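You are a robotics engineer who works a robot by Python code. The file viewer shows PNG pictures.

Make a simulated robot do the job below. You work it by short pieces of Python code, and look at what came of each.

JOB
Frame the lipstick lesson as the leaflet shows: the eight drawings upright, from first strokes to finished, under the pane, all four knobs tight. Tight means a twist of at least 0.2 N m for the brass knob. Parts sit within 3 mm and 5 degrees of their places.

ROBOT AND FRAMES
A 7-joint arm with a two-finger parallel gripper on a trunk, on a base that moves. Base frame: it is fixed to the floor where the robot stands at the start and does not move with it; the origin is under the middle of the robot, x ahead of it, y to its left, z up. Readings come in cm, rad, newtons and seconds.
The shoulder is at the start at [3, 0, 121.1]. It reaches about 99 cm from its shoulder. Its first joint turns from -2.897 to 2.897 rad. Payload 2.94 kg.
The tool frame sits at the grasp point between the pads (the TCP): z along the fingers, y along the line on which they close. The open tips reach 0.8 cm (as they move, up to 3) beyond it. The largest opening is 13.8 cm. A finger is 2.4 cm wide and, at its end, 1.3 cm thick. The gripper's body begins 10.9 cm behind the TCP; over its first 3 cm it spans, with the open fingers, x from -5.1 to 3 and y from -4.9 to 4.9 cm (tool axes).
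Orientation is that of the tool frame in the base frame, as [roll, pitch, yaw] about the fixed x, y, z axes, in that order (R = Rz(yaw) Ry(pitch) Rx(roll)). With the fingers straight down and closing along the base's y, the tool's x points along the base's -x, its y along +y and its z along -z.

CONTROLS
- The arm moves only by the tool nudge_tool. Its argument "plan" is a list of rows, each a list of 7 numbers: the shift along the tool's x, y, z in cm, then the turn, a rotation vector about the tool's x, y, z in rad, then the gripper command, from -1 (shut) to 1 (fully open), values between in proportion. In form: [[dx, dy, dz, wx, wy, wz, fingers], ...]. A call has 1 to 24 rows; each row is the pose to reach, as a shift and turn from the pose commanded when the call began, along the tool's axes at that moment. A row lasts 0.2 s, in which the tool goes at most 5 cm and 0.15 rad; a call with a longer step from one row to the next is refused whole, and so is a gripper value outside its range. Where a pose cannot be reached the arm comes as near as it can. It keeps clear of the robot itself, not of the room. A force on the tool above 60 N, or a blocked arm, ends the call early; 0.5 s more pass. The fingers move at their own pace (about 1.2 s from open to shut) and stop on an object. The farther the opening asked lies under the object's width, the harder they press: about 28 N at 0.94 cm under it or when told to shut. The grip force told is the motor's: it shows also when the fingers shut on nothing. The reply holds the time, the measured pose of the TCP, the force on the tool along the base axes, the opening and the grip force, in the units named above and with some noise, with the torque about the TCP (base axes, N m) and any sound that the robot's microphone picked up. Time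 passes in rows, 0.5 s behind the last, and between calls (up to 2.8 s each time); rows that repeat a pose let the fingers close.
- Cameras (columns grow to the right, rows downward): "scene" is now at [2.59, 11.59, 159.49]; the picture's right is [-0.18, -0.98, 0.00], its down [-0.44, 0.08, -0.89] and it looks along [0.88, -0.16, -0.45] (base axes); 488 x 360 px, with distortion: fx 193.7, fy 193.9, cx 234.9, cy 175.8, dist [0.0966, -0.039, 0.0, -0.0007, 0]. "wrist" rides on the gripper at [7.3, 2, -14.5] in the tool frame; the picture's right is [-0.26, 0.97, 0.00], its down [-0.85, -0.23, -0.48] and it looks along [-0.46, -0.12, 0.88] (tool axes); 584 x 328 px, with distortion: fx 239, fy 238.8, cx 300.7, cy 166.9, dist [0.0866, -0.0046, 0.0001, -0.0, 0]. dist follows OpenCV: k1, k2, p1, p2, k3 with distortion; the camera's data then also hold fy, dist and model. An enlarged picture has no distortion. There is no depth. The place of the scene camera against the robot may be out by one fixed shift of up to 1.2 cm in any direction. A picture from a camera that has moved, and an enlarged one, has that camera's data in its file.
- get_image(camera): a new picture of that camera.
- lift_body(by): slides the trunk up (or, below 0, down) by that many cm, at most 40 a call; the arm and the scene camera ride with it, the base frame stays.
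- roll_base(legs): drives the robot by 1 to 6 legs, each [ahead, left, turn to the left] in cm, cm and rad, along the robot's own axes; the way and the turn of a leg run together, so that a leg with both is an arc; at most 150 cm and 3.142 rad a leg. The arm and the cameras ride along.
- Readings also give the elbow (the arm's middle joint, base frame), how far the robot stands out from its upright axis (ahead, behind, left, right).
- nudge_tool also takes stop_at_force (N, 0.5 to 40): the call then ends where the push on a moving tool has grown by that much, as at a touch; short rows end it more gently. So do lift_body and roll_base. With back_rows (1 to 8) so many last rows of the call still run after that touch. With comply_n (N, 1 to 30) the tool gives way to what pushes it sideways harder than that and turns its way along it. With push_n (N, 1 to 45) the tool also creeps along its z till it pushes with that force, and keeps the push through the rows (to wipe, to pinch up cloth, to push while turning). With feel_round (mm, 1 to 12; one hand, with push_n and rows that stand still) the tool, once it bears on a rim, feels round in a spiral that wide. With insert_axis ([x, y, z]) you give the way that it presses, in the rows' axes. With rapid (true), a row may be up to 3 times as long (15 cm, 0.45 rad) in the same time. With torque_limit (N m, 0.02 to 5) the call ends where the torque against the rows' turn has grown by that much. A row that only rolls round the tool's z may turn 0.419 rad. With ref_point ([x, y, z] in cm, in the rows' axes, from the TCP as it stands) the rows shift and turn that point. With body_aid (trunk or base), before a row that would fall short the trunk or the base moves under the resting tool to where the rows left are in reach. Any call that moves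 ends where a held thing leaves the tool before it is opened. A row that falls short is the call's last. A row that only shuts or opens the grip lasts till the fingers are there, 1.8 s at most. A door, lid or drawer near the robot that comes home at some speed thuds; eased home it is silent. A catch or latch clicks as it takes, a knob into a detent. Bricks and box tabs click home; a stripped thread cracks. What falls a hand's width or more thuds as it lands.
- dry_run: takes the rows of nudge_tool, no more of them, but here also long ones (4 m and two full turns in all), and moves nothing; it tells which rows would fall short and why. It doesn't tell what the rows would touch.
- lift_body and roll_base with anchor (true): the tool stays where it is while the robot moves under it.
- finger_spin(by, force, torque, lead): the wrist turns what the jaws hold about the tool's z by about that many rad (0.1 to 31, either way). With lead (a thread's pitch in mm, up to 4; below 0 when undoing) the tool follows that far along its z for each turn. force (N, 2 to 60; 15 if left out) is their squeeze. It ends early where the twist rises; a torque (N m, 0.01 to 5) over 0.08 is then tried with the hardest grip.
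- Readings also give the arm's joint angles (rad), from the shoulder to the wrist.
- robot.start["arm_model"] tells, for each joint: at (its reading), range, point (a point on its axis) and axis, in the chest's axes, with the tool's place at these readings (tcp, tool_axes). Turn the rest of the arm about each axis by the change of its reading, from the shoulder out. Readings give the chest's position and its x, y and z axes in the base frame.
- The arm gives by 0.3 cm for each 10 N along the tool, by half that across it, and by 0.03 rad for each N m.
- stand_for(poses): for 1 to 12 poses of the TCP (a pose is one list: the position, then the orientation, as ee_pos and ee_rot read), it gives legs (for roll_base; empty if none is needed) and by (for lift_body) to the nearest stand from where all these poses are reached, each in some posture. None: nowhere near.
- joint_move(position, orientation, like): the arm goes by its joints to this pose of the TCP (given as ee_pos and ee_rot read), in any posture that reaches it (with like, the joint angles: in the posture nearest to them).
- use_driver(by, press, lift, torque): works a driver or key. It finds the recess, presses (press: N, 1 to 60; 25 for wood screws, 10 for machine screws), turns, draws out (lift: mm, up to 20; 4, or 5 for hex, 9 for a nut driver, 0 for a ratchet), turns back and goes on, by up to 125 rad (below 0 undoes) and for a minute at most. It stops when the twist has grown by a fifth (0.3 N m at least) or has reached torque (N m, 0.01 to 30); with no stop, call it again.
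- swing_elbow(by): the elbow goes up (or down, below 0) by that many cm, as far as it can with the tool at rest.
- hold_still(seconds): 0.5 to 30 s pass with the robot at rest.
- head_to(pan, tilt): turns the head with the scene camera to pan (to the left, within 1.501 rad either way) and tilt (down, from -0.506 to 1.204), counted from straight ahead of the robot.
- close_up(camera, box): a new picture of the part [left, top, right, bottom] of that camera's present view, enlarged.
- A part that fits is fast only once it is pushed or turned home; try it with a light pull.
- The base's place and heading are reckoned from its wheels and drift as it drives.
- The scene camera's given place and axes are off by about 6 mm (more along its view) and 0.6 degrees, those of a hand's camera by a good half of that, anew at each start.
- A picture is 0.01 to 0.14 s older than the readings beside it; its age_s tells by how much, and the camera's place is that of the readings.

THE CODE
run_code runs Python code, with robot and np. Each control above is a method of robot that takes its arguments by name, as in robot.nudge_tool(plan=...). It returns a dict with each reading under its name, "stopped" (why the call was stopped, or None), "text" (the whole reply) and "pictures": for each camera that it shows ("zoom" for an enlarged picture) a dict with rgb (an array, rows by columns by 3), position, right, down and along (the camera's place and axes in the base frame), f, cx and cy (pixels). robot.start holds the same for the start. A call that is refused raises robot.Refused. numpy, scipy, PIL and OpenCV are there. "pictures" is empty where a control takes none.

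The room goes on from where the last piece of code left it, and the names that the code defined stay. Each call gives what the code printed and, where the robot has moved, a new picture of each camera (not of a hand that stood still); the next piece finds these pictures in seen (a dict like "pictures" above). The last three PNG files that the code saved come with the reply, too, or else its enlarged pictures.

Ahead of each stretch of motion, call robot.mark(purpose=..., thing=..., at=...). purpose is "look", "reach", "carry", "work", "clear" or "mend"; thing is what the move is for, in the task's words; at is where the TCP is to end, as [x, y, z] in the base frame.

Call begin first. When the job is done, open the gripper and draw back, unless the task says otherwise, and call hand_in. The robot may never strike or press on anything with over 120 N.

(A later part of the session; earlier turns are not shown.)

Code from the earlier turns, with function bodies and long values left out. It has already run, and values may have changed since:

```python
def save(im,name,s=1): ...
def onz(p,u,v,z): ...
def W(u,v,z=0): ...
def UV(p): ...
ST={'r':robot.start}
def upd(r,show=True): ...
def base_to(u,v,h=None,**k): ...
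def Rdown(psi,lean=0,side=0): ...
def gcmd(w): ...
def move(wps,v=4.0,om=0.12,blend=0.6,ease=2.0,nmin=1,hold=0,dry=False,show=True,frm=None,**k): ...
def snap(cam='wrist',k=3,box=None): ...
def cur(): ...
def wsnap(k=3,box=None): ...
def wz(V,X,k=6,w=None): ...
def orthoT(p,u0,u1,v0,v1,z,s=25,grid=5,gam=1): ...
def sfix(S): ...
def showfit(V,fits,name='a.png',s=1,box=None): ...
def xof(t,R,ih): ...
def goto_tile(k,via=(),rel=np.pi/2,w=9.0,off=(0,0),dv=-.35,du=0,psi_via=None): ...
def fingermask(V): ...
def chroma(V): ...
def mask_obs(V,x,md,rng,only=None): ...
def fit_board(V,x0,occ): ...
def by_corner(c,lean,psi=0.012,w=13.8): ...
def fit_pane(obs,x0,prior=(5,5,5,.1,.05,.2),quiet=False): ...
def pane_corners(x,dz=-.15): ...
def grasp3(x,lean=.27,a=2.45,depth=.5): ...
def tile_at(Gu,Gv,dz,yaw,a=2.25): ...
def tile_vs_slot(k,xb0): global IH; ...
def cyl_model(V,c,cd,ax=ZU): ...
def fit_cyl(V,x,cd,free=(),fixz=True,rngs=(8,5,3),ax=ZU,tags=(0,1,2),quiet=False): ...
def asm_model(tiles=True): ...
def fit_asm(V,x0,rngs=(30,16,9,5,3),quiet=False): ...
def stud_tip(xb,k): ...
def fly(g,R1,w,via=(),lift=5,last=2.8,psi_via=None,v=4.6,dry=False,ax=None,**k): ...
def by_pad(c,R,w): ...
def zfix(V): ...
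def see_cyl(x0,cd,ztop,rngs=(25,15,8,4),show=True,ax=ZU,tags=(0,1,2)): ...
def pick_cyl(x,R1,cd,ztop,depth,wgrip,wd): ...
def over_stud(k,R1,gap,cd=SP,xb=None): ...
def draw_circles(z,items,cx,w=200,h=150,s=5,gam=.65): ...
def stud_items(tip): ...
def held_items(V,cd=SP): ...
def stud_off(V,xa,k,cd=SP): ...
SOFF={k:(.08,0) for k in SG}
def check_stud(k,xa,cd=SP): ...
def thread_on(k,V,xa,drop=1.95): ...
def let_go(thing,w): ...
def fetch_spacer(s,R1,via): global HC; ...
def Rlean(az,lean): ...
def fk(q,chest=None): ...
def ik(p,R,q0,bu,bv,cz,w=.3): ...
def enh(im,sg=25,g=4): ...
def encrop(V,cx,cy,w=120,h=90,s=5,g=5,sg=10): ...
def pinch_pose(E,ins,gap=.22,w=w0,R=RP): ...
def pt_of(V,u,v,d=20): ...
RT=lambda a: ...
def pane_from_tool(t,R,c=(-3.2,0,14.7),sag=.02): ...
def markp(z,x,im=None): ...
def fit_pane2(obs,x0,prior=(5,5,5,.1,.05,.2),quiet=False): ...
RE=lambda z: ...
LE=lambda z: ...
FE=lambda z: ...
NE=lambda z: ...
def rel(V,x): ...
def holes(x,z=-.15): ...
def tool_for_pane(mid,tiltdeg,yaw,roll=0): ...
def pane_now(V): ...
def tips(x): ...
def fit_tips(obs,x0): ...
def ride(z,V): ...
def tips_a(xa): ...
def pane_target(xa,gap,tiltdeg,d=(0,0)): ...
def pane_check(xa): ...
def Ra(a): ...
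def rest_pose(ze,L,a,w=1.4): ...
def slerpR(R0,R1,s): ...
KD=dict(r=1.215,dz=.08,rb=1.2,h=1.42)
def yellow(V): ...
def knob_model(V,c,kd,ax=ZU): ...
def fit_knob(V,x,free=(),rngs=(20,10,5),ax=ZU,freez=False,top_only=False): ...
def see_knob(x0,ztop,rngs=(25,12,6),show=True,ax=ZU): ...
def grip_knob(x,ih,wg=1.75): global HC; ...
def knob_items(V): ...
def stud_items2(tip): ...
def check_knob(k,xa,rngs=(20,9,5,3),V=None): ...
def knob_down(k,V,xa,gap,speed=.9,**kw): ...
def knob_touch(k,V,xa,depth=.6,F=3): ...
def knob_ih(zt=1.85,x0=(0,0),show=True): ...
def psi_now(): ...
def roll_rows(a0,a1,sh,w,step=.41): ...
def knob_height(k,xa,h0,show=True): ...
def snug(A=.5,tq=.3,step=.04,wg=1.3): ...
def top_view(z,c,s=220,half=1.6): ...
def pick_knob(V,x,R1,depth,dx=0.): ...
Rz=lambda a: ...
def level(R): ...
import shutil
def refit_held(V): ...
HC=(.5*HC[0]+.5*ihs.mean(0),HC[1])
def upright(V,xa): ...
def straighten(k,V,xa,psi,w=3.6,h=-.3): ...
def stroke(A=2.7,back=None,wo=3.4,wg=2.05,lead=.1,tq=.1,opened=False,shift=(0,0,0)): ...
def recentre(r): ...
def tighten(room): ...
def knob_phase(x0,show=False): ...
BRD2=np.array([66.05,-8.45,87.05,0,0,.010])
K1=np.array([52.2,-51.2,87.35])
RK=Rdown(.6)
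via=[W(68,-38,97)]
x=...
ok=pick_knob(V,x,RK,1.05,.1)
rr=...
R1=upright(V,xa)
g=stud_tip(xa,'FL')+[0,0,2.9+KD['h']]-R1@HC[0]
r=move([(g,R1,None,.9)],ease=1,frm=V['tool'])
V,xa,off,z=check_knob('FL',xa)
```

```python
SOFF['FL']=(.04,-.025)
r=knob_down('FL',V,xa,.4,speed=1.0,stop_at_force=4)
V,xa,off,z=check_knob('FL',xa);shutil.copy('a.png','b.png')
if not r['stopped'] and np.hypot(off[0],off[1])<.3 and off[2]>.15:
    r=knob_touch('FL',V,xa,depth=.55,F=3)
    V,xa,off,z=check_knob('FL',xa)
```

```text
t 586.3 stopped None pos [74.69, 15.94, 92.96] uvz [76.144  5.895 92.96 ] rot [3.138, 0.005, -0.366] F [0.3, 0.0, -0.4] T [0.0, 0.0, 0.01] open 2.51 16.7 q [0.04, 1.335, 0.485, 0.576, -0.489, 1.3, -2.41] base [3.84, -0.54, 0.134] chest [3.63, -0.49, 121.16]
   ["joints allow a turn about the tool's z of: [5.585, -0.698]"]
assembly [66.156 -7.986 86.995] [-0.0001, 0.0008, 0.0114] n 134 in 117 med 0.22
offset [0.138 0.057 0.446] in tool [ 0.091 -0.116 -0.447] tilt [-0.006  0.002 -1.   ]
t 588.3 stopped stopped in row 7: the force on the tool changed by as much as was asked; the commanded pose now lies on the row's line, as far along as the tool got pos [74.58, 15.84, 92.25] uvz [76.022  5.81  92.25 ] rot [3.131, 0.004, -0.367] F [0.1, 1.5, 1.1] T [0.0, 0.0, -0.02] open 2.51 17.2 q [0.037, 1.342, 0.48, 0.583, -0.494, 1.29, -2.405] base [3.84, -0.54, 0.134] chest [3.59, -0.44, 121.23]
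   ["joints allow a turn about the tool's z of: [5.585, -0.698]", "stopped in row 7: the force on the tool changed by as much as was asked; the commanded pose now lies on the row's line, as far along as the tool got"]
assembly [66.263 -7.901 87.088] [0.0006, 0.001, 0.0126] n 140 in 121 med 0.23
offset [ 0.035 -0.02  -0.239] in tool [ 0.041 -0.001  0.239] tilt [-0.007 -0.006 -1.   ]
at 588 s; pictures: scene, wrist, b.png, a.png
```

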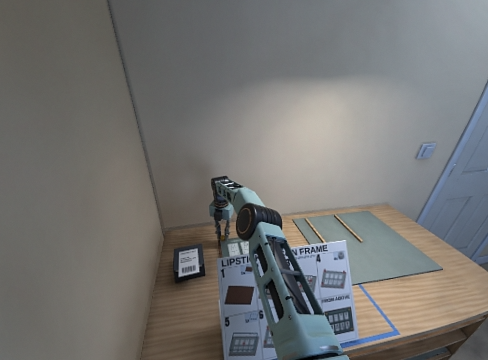

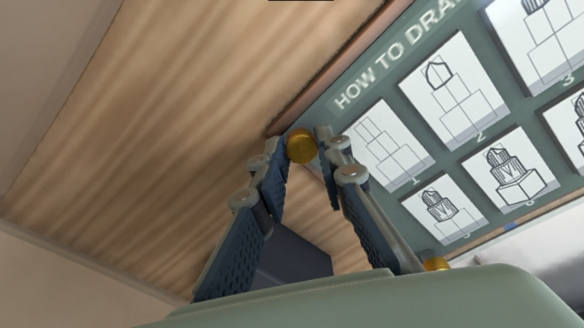

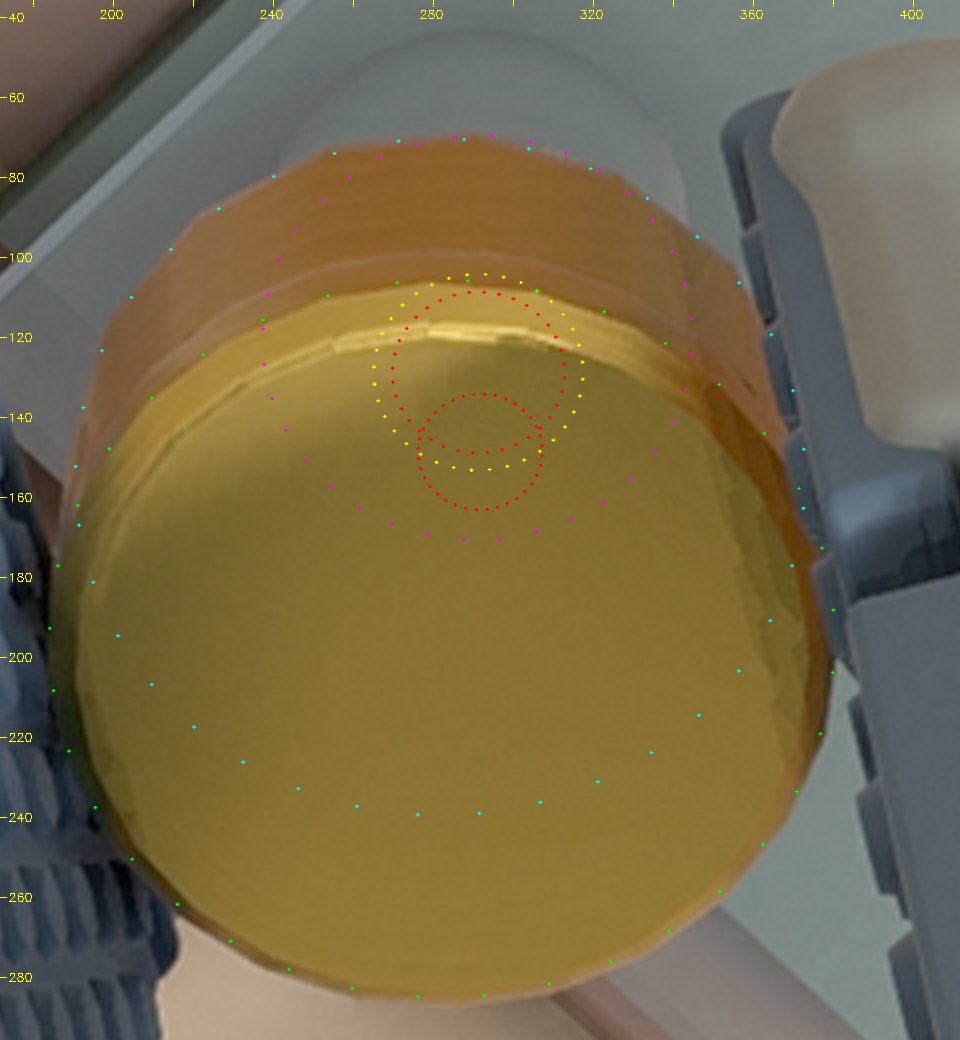

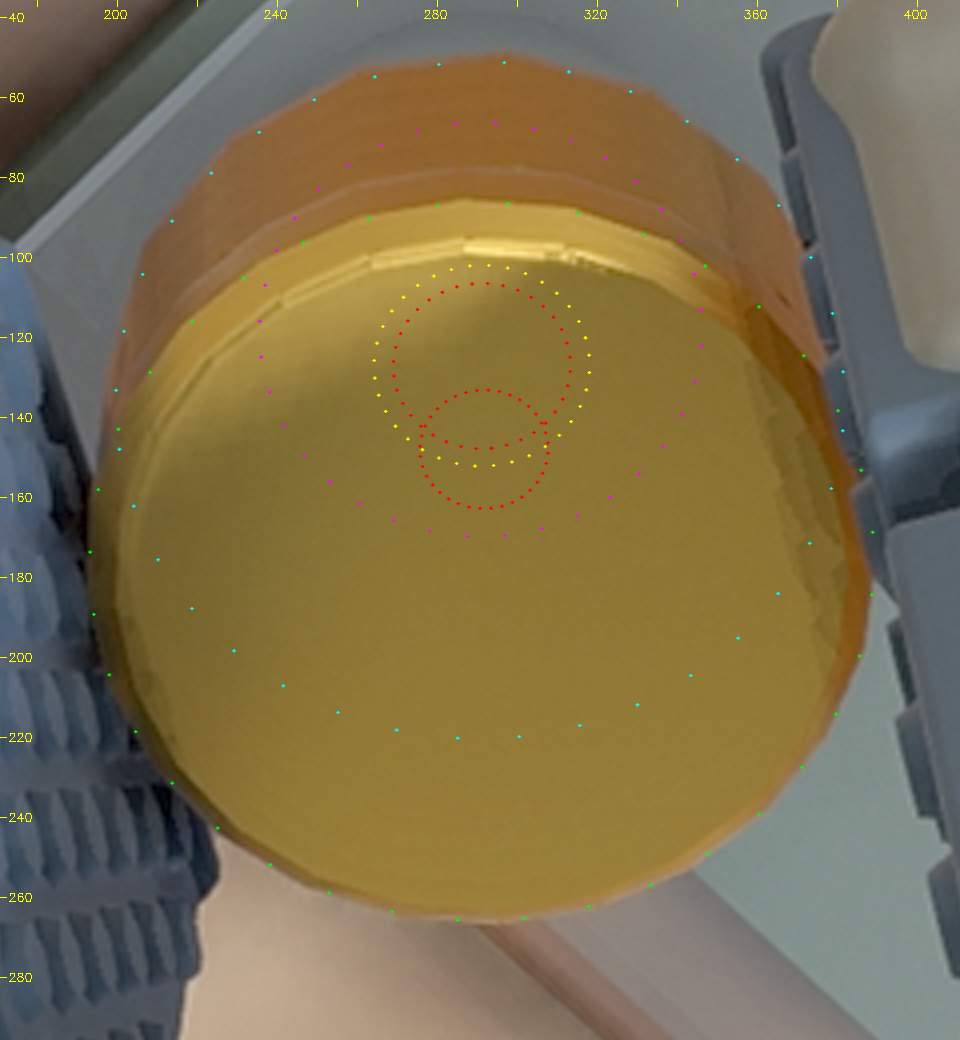

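```python
robot.mark(purpose='work',thing='brass knob',at=(cur()[0]-[0,0,.42]).tolist())
def fwd_rows(A,wg,shut):
    dz=A/(2*np.pi)*.1;rows=[[0,0,0,0,0,0,gcmd(wg)]] if shut else []
    return rows+[[0,0,dz/2,0,0,.14,gcmd(wg)]]+roll_rows(.14,A-.12,(0,0,dz/2),wg)+[[0,0,dz,0,0,A,gcmd(wg)]]
def back_rows(A,wo,sh):
    sh=[float(v) for v in sh];return [[0,0,0,0,0,0,gcmd(wo)],[*sh,0,0,-.14,gcmd(wo)]]+roll_rows(-.14,-A,sh,wo)
def rep(r): print(r['time_s'],r['stopped'],UV(r['ee_pos']),'F',r['ft_force'],'T',r['ft_torque'],r['opening'],r['gripper_force'],'q7',r['joint angles'][6],'elbow',UV(r['elbow']),[l for l in r['text'].split('\n') if 'sound' in l.lower()])
A=5.0
rr=robot.dry_run(plan=fwd_rows(A,1.75,False));print(rr['text'])
if 'every row' in rr['text']:
    r=upd(robot.nudge_tool(plan=fwd_rows(A,1.75,False),torque_limit=.1),False);rep(r)
    xa,h=knob_height('FL',xa,-.35);print(psi_now())
```

```text
every row is in reach
591.7 None [75.911  5.734 92.04 ] F [-0.4, 2.2, 1.1] T [0.07, -0.04, 0.03] 2.47 16.2 q7 2.393 elbow [ 42.034   3.719 127.24 ] []
knob [76.154  5.94  90.188] n 48 in 46 med 0.37 {}
knob bottom vs tip -0.406 side 0.048 | fingertips over pane 0.62 | board [66.172 -7.61  86.914  0.001 -0.     0.011]
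3.919124741457079
at 592 s; pictures: scene, wrist, a.png
```

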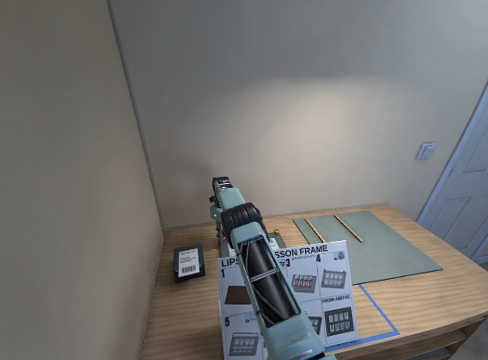

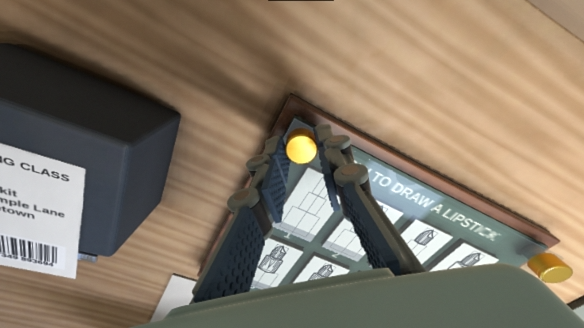

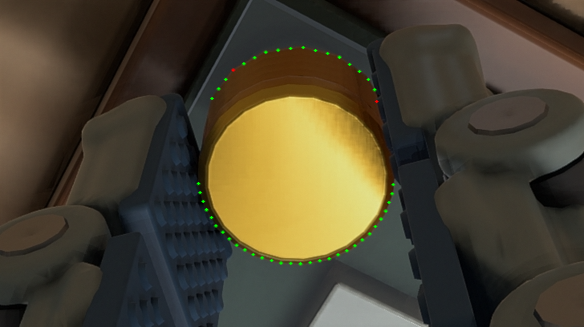

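```python
for i in range(5):
    r=upd(robot.nudge_tool(plan=back_rows(A,3.4,recentre(r))),False);ST['w']=3.4
    if r['stopped']: rep(r);break
    r=upd(robot.nudge_tool(plan=fwd_rows(A,1.85,True),torque_limit=.1),False);ST['w']=1.85;rep(r)
    xa,h=knob_height('FL',xa,h-.07)
    if r['stopped'] or r['ft_torque'][2]>.07: break
print(psi_now())
```

```text
599.1 None [75.923  5.753 91.98 ] F [-3.4, 0.4, 0.0] T [-0.03, 0.02, -0.01] 2.45 15.2 q7 2.393 elbow [ 41.798   4.214 126.97 ] []
knob [76.081  5.775 90.177] n 48 in 41 med 0.53 {}
knob bottom vs tip -0.492 side 0.053 | fingertips over pane 0.54 | board [66.154 -7.793 87.035  0.001  0.001  0.014]
606.8 None [75.97   5.646 91.96 ] F [3.6, 2.0, -0.7] T [0.02, -0.01, 0.04] 2.48 15.9 q7 2.389 elbow [ 41.861   4.004 127.59 ] []
knob [76.24   5.859 90.079] n 48 in 40 med 0.72 {}
knob bottom vs tip -0.553 side 0.056 | fingertips over pane 0.50 | board [66.311 -7.69  87.     0.002  0.     0.013]
614.4 None [75.961  5.808 91.77 ] F [-0.1, 0.1, 0.4] T [-0.04, -0.02, 0.02] 2.51 15.8 q7 2.396 elbow [ 41.928   4.358 127.02 ] []
knob [76.091  5.861 90.029] n 48 in 43 med 0.57 {}
knob bottom vs tip -0.651 side 0.047 | fingertips over pane 0.41 | board [66.17  -7.719 87.026  0.001  0.     0.014]
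622.2 None [76.032  5.809 91.78 ] F [0.5, -0.9, -0.4] T [-0.03, 0.03, -0.04] 2.45 15.4 q7 2.4 elbow [ 41.878   3.76  127.01 ] []
knob [76.236  5.918 89.885] n 47 in 37 med 0.67 {}
knob bottom vs tip -0.693 side 0.057 | fingertips over pane 0.34 | board [66.355 -7.657 86.966  0.002 -0.     0.016]
627.3 stopped in row 4: the torque grew by the amount asked; the commanded pose is now the measured one [75.963  5.747 91.77 ] F [0.6, -0.9, -0.2] T [-0.02, 0.03, -0.09] 2.47 16.2 q7 -2.211 elbow [ 41.944  -0.275 126.85 ] []
knob [76.082  5.637 89.859] n 47 in 33 med 0.71 {}
knob bottom vs tip -0.683 side -0.022 | fingertips over pane 0.40 | board [66.167 -8.001 87.009 -0.    -0.001  0.012]
2.4318355327104784
at 627 s; pictures: scene, wrist, a.png
```

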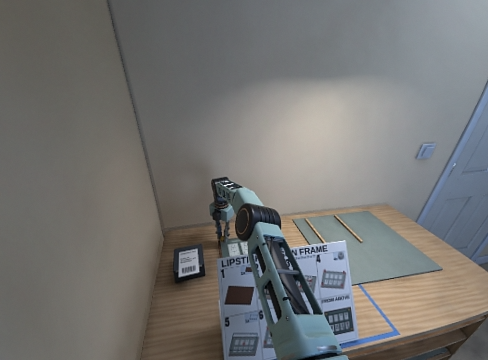

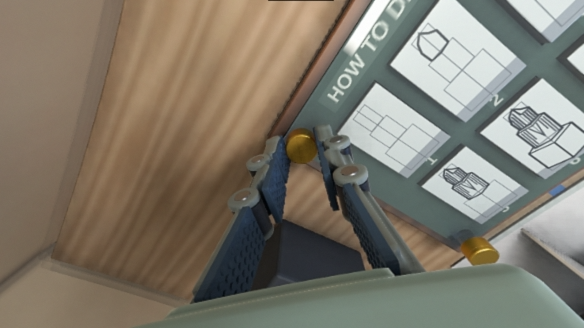

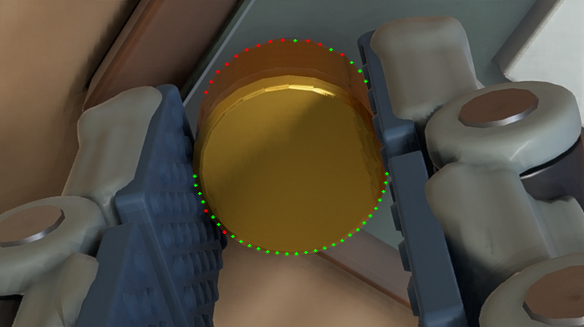

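```python
xk=UV(cur()[0]+cur()[1]@np.array([.1,.04,1.8]));print(knob_phase(xk))
for i in range(8):
    rows=([[0,0,0,0,0,0,-1]] if i==0 else [])+[[0,0,0,0,0,.04,-1],[0,0,0,0,0,.08,-1]]
    r=upd(robot.nudge_tool(plan=rows),False);ST['w']=0;ph=knob_phase(xk,True)
    print(r['time_s'],r['ft_force'],r['ft_torque'],r['opening'],r['gripper_force'],'phase %.3f rel %.3f'%ph[:2],ph[3])
    if r['ft_torque'][2]>=.24: break
r=upd(robot.hold_still(seconds=.5),False);print(r['ft_torque'])
```

```text
(np.float64(0.08905386686083362), np.float64(-0.07676530049166241), np.float64(0.008180611031198453), array([0.111, 0.035, 1.8  ]))
628.3 [0.1, 0.2, 1.0] [0.0, -0.03, 0.16] 2.47 27.2 phase 0.007 rel -0.071 [0.091 0.028 1.836]
628.9 [-0.4, 0.0, 0.2] [-0.02, -0.04, 0.19] 2.47 27.3 phase 0.360 rel -0.106 [0.051 0.025 1.909]
629.7 [0.4, -0.3, 0.0] [-0.01, -0.02, 0.18] 2.47 27.2 phase 0.341 rel -0.173 [0.095 0.033 1.812]
630.4 [2.8, -0.1, 1.0] [-0.03, -0.06, 0.17] 2.47 27.4 phase 0.316 rel 0.166 [0.159 0.035 1.731]
631.1 [0.7, 1.5, -0.3] [0.05, -0.07, 0.22] 2.47 27.2 phase 0.297 rel 0.106 [0.146 0.031 1.802]
632.1 [0.3, -0.5, 0.1] [0.01, 0.03, 0.14] 2.45 27.7 phase 0.271 rel 0.054 [0.12  0.034 1.767]
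632.9 [-0.7, 0.4, -2.3] [0.03, -0.03, 0.26] 2.45 27.7 phase 0.234 rel 0.014 [0.1   0.029 1.827]
[-0.03, -0.04, 0.18]
at 633 s; pictures: scene, wrist, a.png
```

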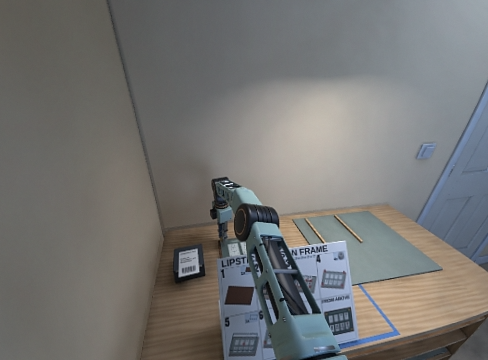

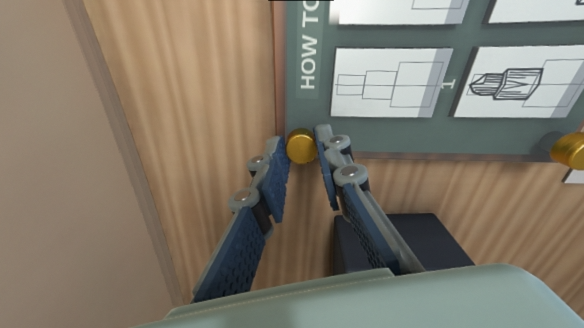

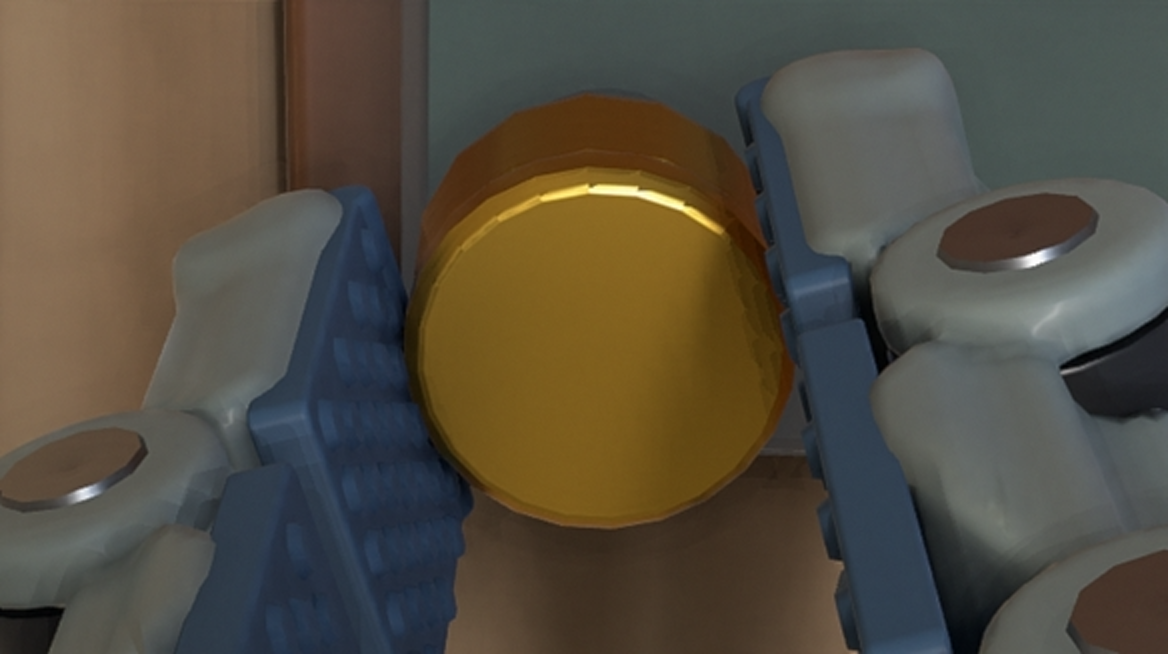

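```python
def fresh_tighten(xk,back=.5,n=4,step=.07):
    rows=[[0,0,0,0,0,0,gcmd(3.2)]]+(roll_rows(0,-back,(0,0,0),3.2) if back else [])
    r=upd(robot.nudge_tool(plan=rows),False);ph0=knob_phase(xk)[0];out=[]
    for i in range(n):
        rows=([[0,0,0,0,0,0,-1]] if i==0 else [])+[[0,0,0,0,0,step/2,-1],[0,0,0,0,0,step,-1]]
        r=upd(robot.nudge_tool(plan=rows),False);ST['w']=0;ph=knob_phase(xk,True);d=(ph0-ph[0]+np.pi/16)%(np.pi/8)-np.pi/16;ph0=ph[0];out.append(r['ft_torque'][2])
        print(r['time_s'],r['ft_force'],r['ft_torque'],r['opening'],r['gripper_force'],'knob turned %.3f rel %.3f'%(d,ph[1]))
        if i and d<.012 and max(out)>=.24: break
    return out
out=fresh_tighten(xk,back=.45)
```

```text
636.8 [0.0, 0.3, 0.7] [0.02, 0.02, 0.08] 2.46 27.9 knob turned 0.009 rel 0.001
637.7 [0.7, 0.4, 0.6] [-0.03, -0.01, 0.06] 2.47 27.9 knob turned 0.002 rel -0.069
638.4 [0.5, -0.1, -0.4] [0.03, 0.04, 0.2] 2.47 28.0 knob turned -0.020 rel -0.159
639.1 [0.7, -0.1, -0.5] [0.0, -0.01, 0.21] 2.47 27.5 knob turned -0.006 rel 0.158
at 639 s; pictures: scene, wrist, a.png
```

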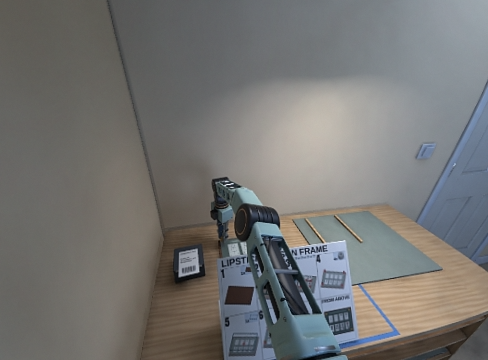

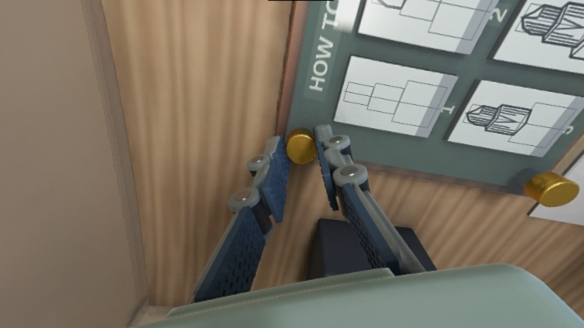

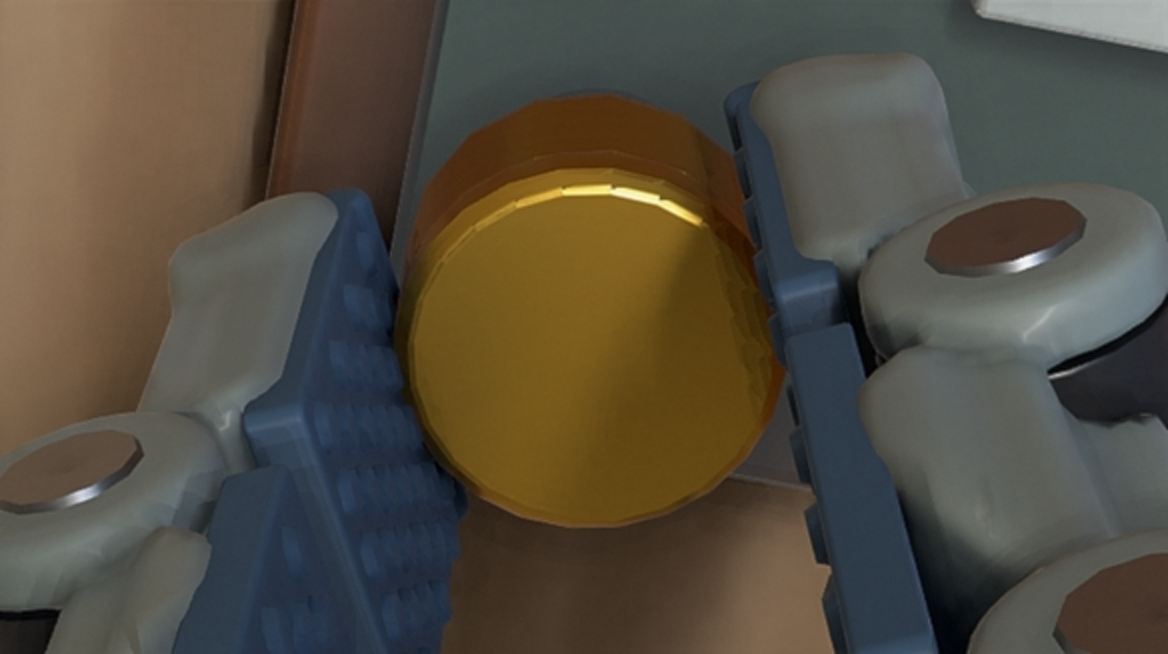

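```python
r=upd(robot.nudge_tool(plan=[[0,0,0,0,0,0,gcmd(3.2)],[0,0,0,0,0,-.1,gcmd(3.2)],[0,0,0,0,0,-.17,gcmd(3.2)]]),False);print(r['ft_torque'],knob_phase(xk))
r=snug(.55,tq=.24,step=.05,wg=0);print(knob_phase(xk))
if r['stopped']:
    r=upd(robot.nudge_tool(plan=[[0,0,0,0,0,.025,-1],[0,0,0,0,0,.05,-1]]),False);print(r['ft_torque'],knob_phase(xk))
```

```text
[0.0, 0.02, -0.03] (np.float64(0.2402310727150115), np.float64(-0.056654967307027126), np.float64(0.009444298292344952), array([0.178, 0.059, 1.769]))
t 643.9 stopped stopped in row 8: the torque grew by the amount asked; the commanded pose is now the measured one pos [74.45, 15.87, 91.8] uvz [75.897  5.857 91.8  ] rot [3.134, -0.001, -1.104] F [-0.5, -0.2, 0.0] T [-0.03, 0.0, -0.12] open 2.46 27.6 q [0.0, 1.332, 0.333, 0.583, -0.344, 1.265, -1.71] base [3.84, -0.54, 0.134] chest [3.63, -0.47, 121.34]
   ["joints allow a turn about the tool's z of: [4.887, -1.396]", 'stopped in row 8: the torque grew by the amount asked; the commanded pose is now the measured one']
turned 0.30460672424742774
(np.float64(0.22204113878673118), np.float64(0.0495998648934719), np.float64(0.010477706243449628), array([0.091, 0.026, 1.85 ]))
[0.06, 0.03, 0.24] (np.float64(0.21971997114695413), np.float64(0.011759110026621), np.float64(0.009520773696124233), array([0.093, 0.03 , 1.807]))
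at 645 s; pictures: scene, wrist, 3416_zoom.png, 3417_zoom.png, 3419_zoom.png
```

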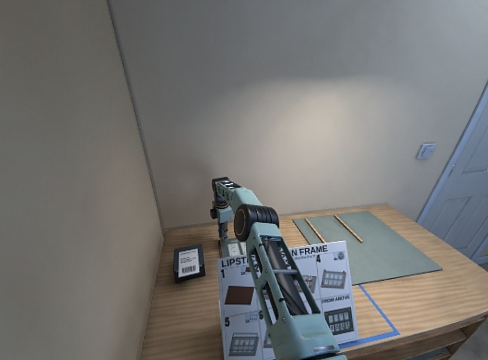

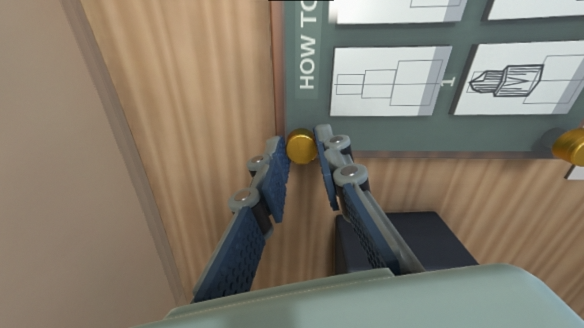

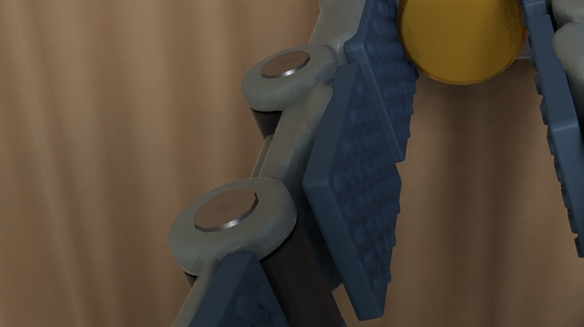

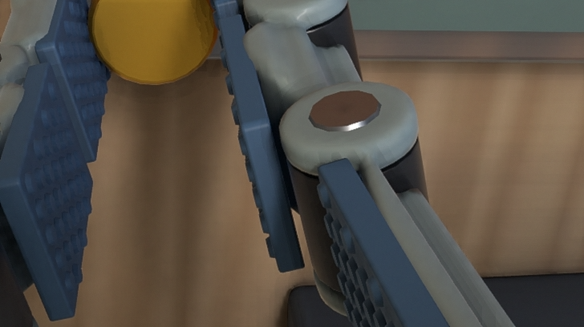

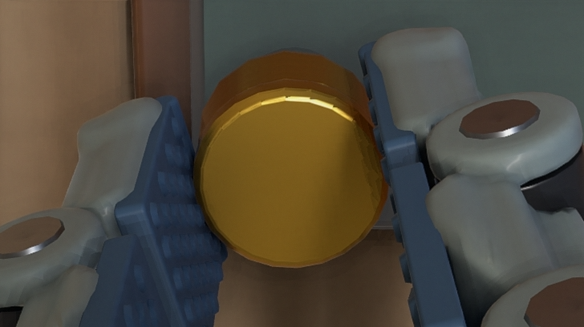

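```python
t,R=cur();gF=W(62,-9,112);RF=Rdown(0.15)
wp=[(t+[0,0,2.5],None,None,1.6),(t+W(-2,-1.5,7),Rdown(1.55),6),(gF,RF,13.8)]
rr=move(wp,v=4.6,om=.145,dry=True)
if 'every row' in rr['text']:
    r=let_go('brass knob',4.0)
    robot.mark(purpose='clear',thing='frame',at=gF.tolist())
    r=move(wp,v=4.6,om=.145)
    V=wsnap();xa,f=fit_asm(V,xa,rngs=(30,16,9,5,3));save(np.rot90(V['rgb'],2),'a.png')
    S=sfix(snap('scene',3,(140,190,460,360)));save(S['rgb'],'b.png',1.4)
```

```text
16 rows; every row is in reach
t 649.3 stopped None pos [62.55, -0.43, 112.19] uvz [ 61.941  -8.721 112.19 ] rot [-3.137, -0.002, -2.857] F [0.4, 0.2, 0.6] T [0.0, -0.01, -0.03] open 13.67 0.0 q [0.161, 0.574, 0.021, 1.391, -0.014, 1.176, -0.284] base [3.84, -0.54, 0.134] chest [3.61, -0.47, 121.34]
   ["joints allow a turn about the tool's z of: [3.84, -3.316]"]
assembly [65.676 -8.187 87.356] [-0.0024, -0.0009, 0.0138] n 314 in 314 med 0.15
at 649 s; pictures: scene, wrist, a.png, b.png
```

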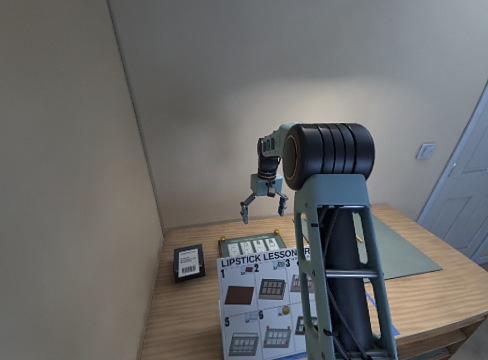

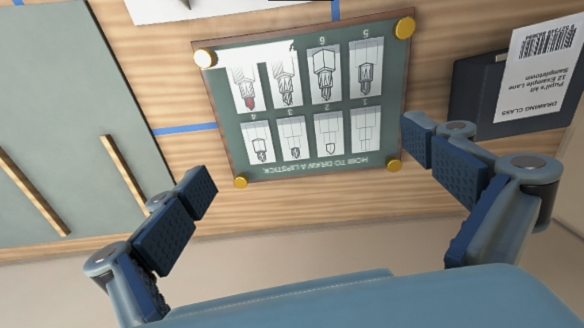

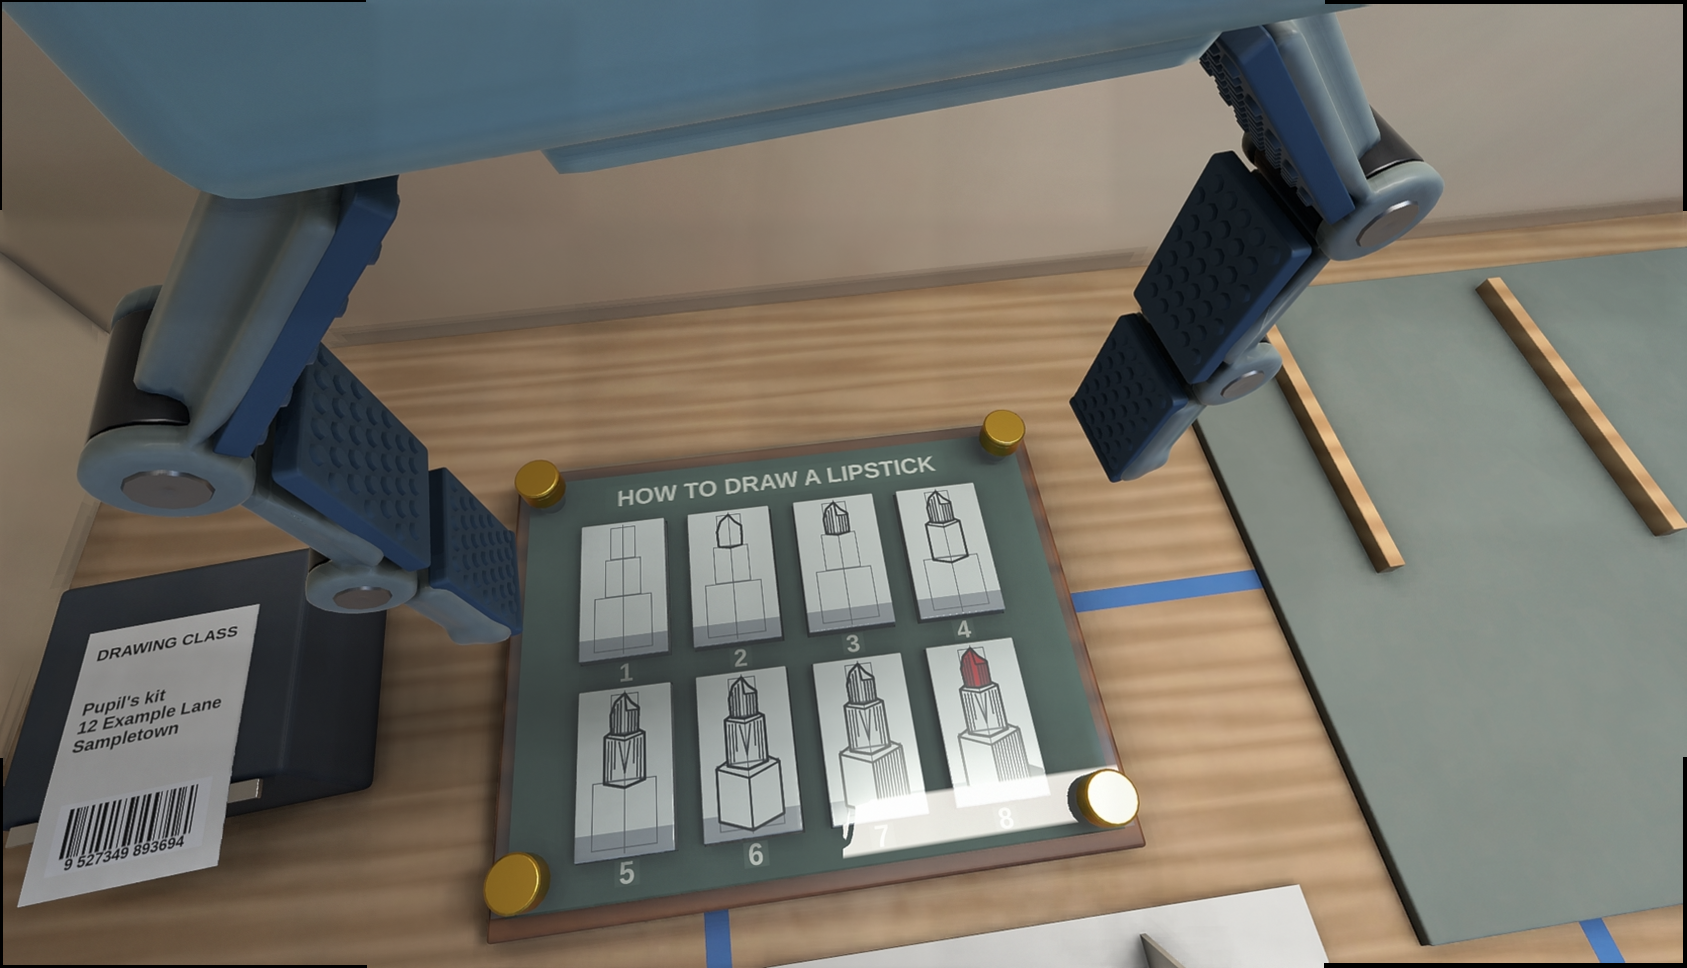

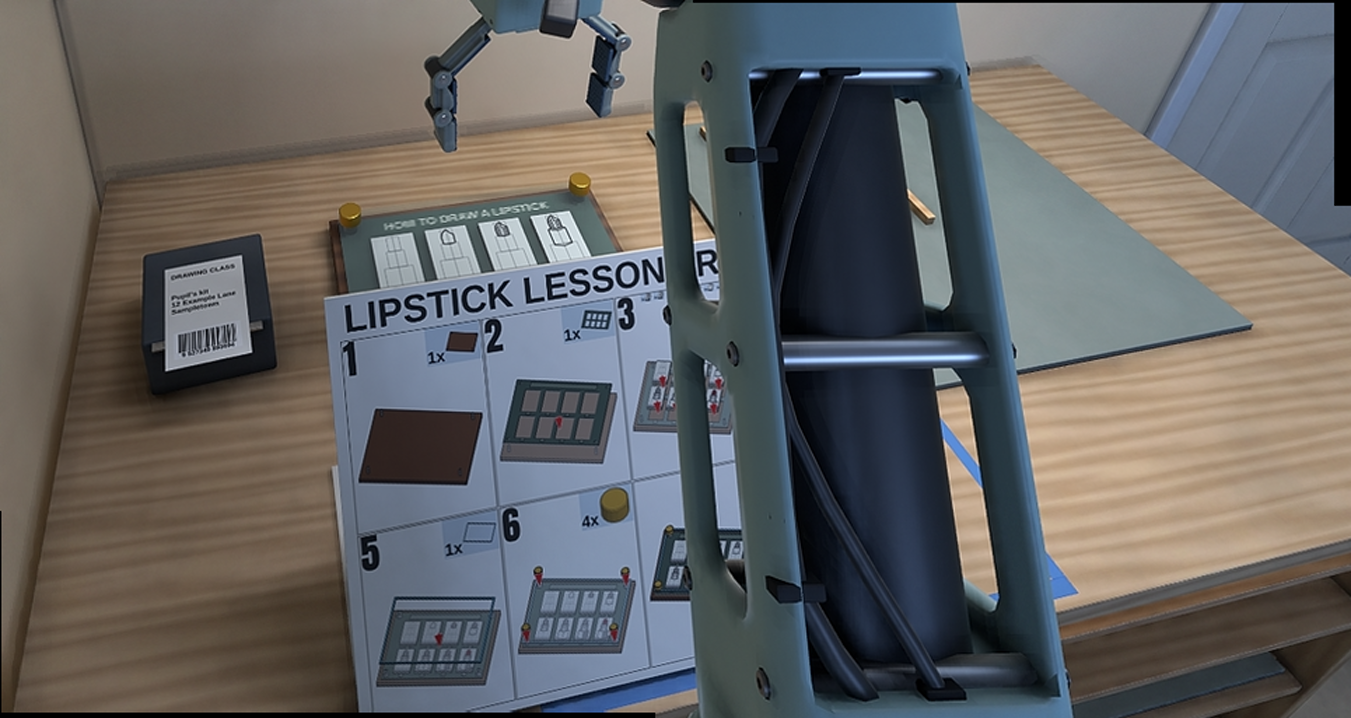

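```python
zt=xa[2]-87.03
b=UV(onz(V,V['rgb'].shape[1]-1-1392,V['rgb'].shape[0]-1-568,87.1+zt));print('bar end',b,'board - bar',xa[:2]-b[:2],'at the start about',np.array([69.25-66.2,-8.75+44.05]))
for k in ('NR','NL','FR','FL'):
    tip=stud_tip(xa,k);z=wz(V,tip);x,n,f=fit_knob(z,UV(tip)+[0,0,KD['h']-.7],rngs=(12,6,4),top_only=True);print(k,(x-UV(tip)).round(2))
print(ST['r']['opening'],ST['r']['ft_force'])
save(orthoT(V,50,82,-28,11,87.9) if False else np.rot90(V['rgb'],2)[380:960,450:1200],'a.png',1.8)
```

```text
bar end [ 65.809 -42.462  87.426] board - bar [-0.133 34.275] at the start about [ 3.05 35.3 ]
knob [ 55.9   -21.838  90.289] n 30 in 30 med 0.21 {}
NR [0.02 0.02 0.69]
knob [55.532  5.151 90.224] n 30 in 30 med 0.16 {}
NL [ 0.02 -0.03  0.69]
knob [ 75.98  -21.561  90.307] n 30 in 30 med 0.12 {}
FR [-0.02  0.01  0.69]
knob [75.625  5.424 90.242] n 30 in 30 med 0.11 {}
FL [ 0.06 -0.01  0.69]
13.67 [0.4, 0.2, 0.6]
at 649 s; pictures: a.png
```

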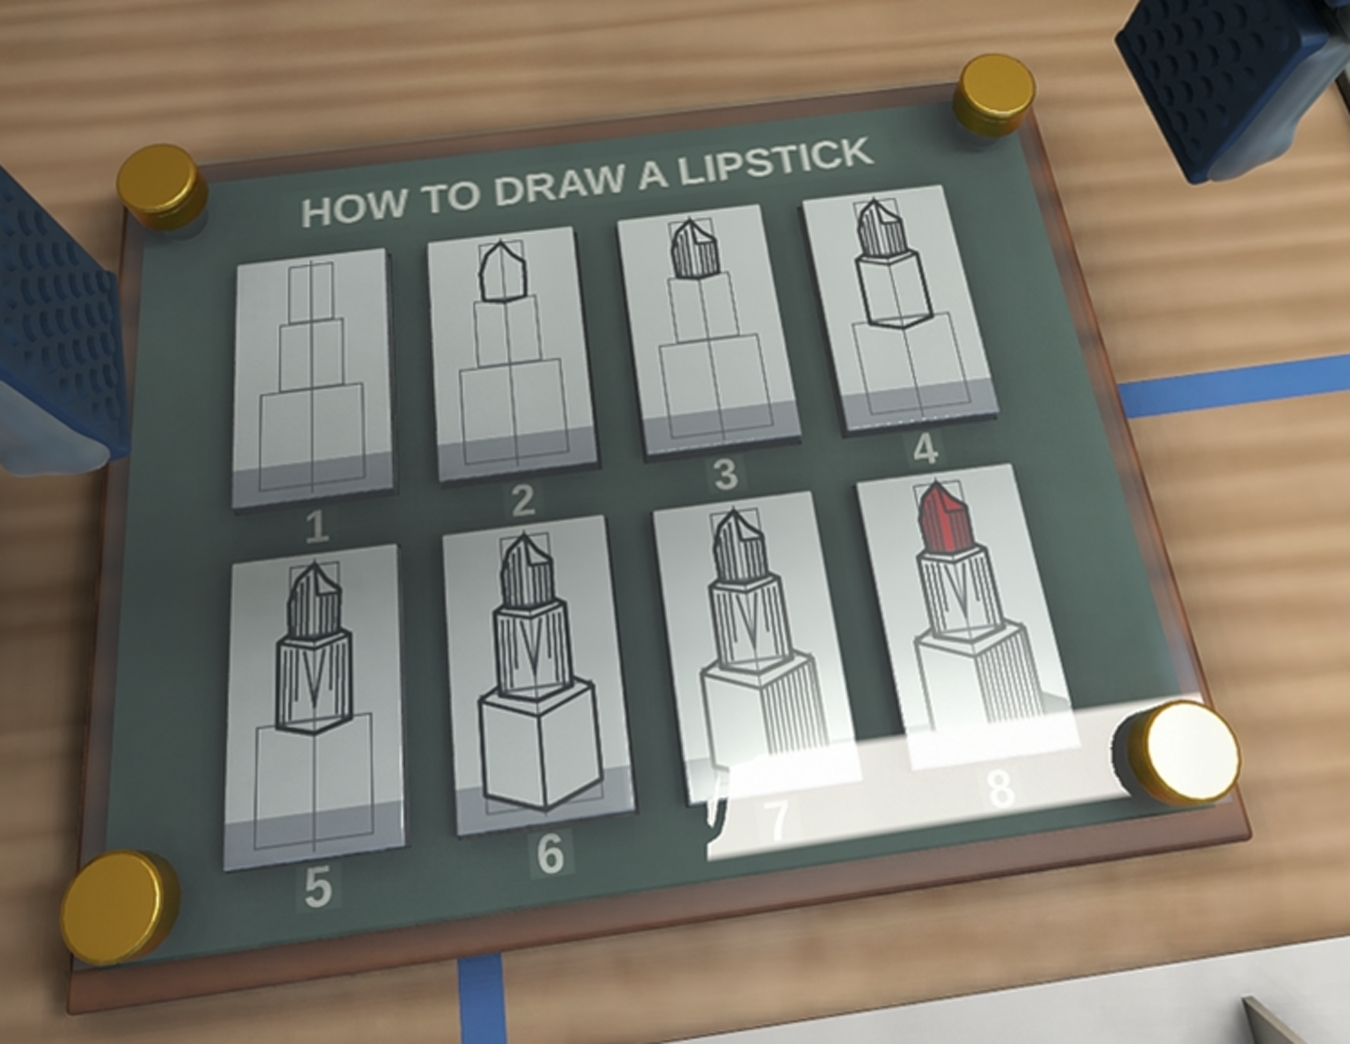

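Request:
hand_in()

```text
Handed in.
```

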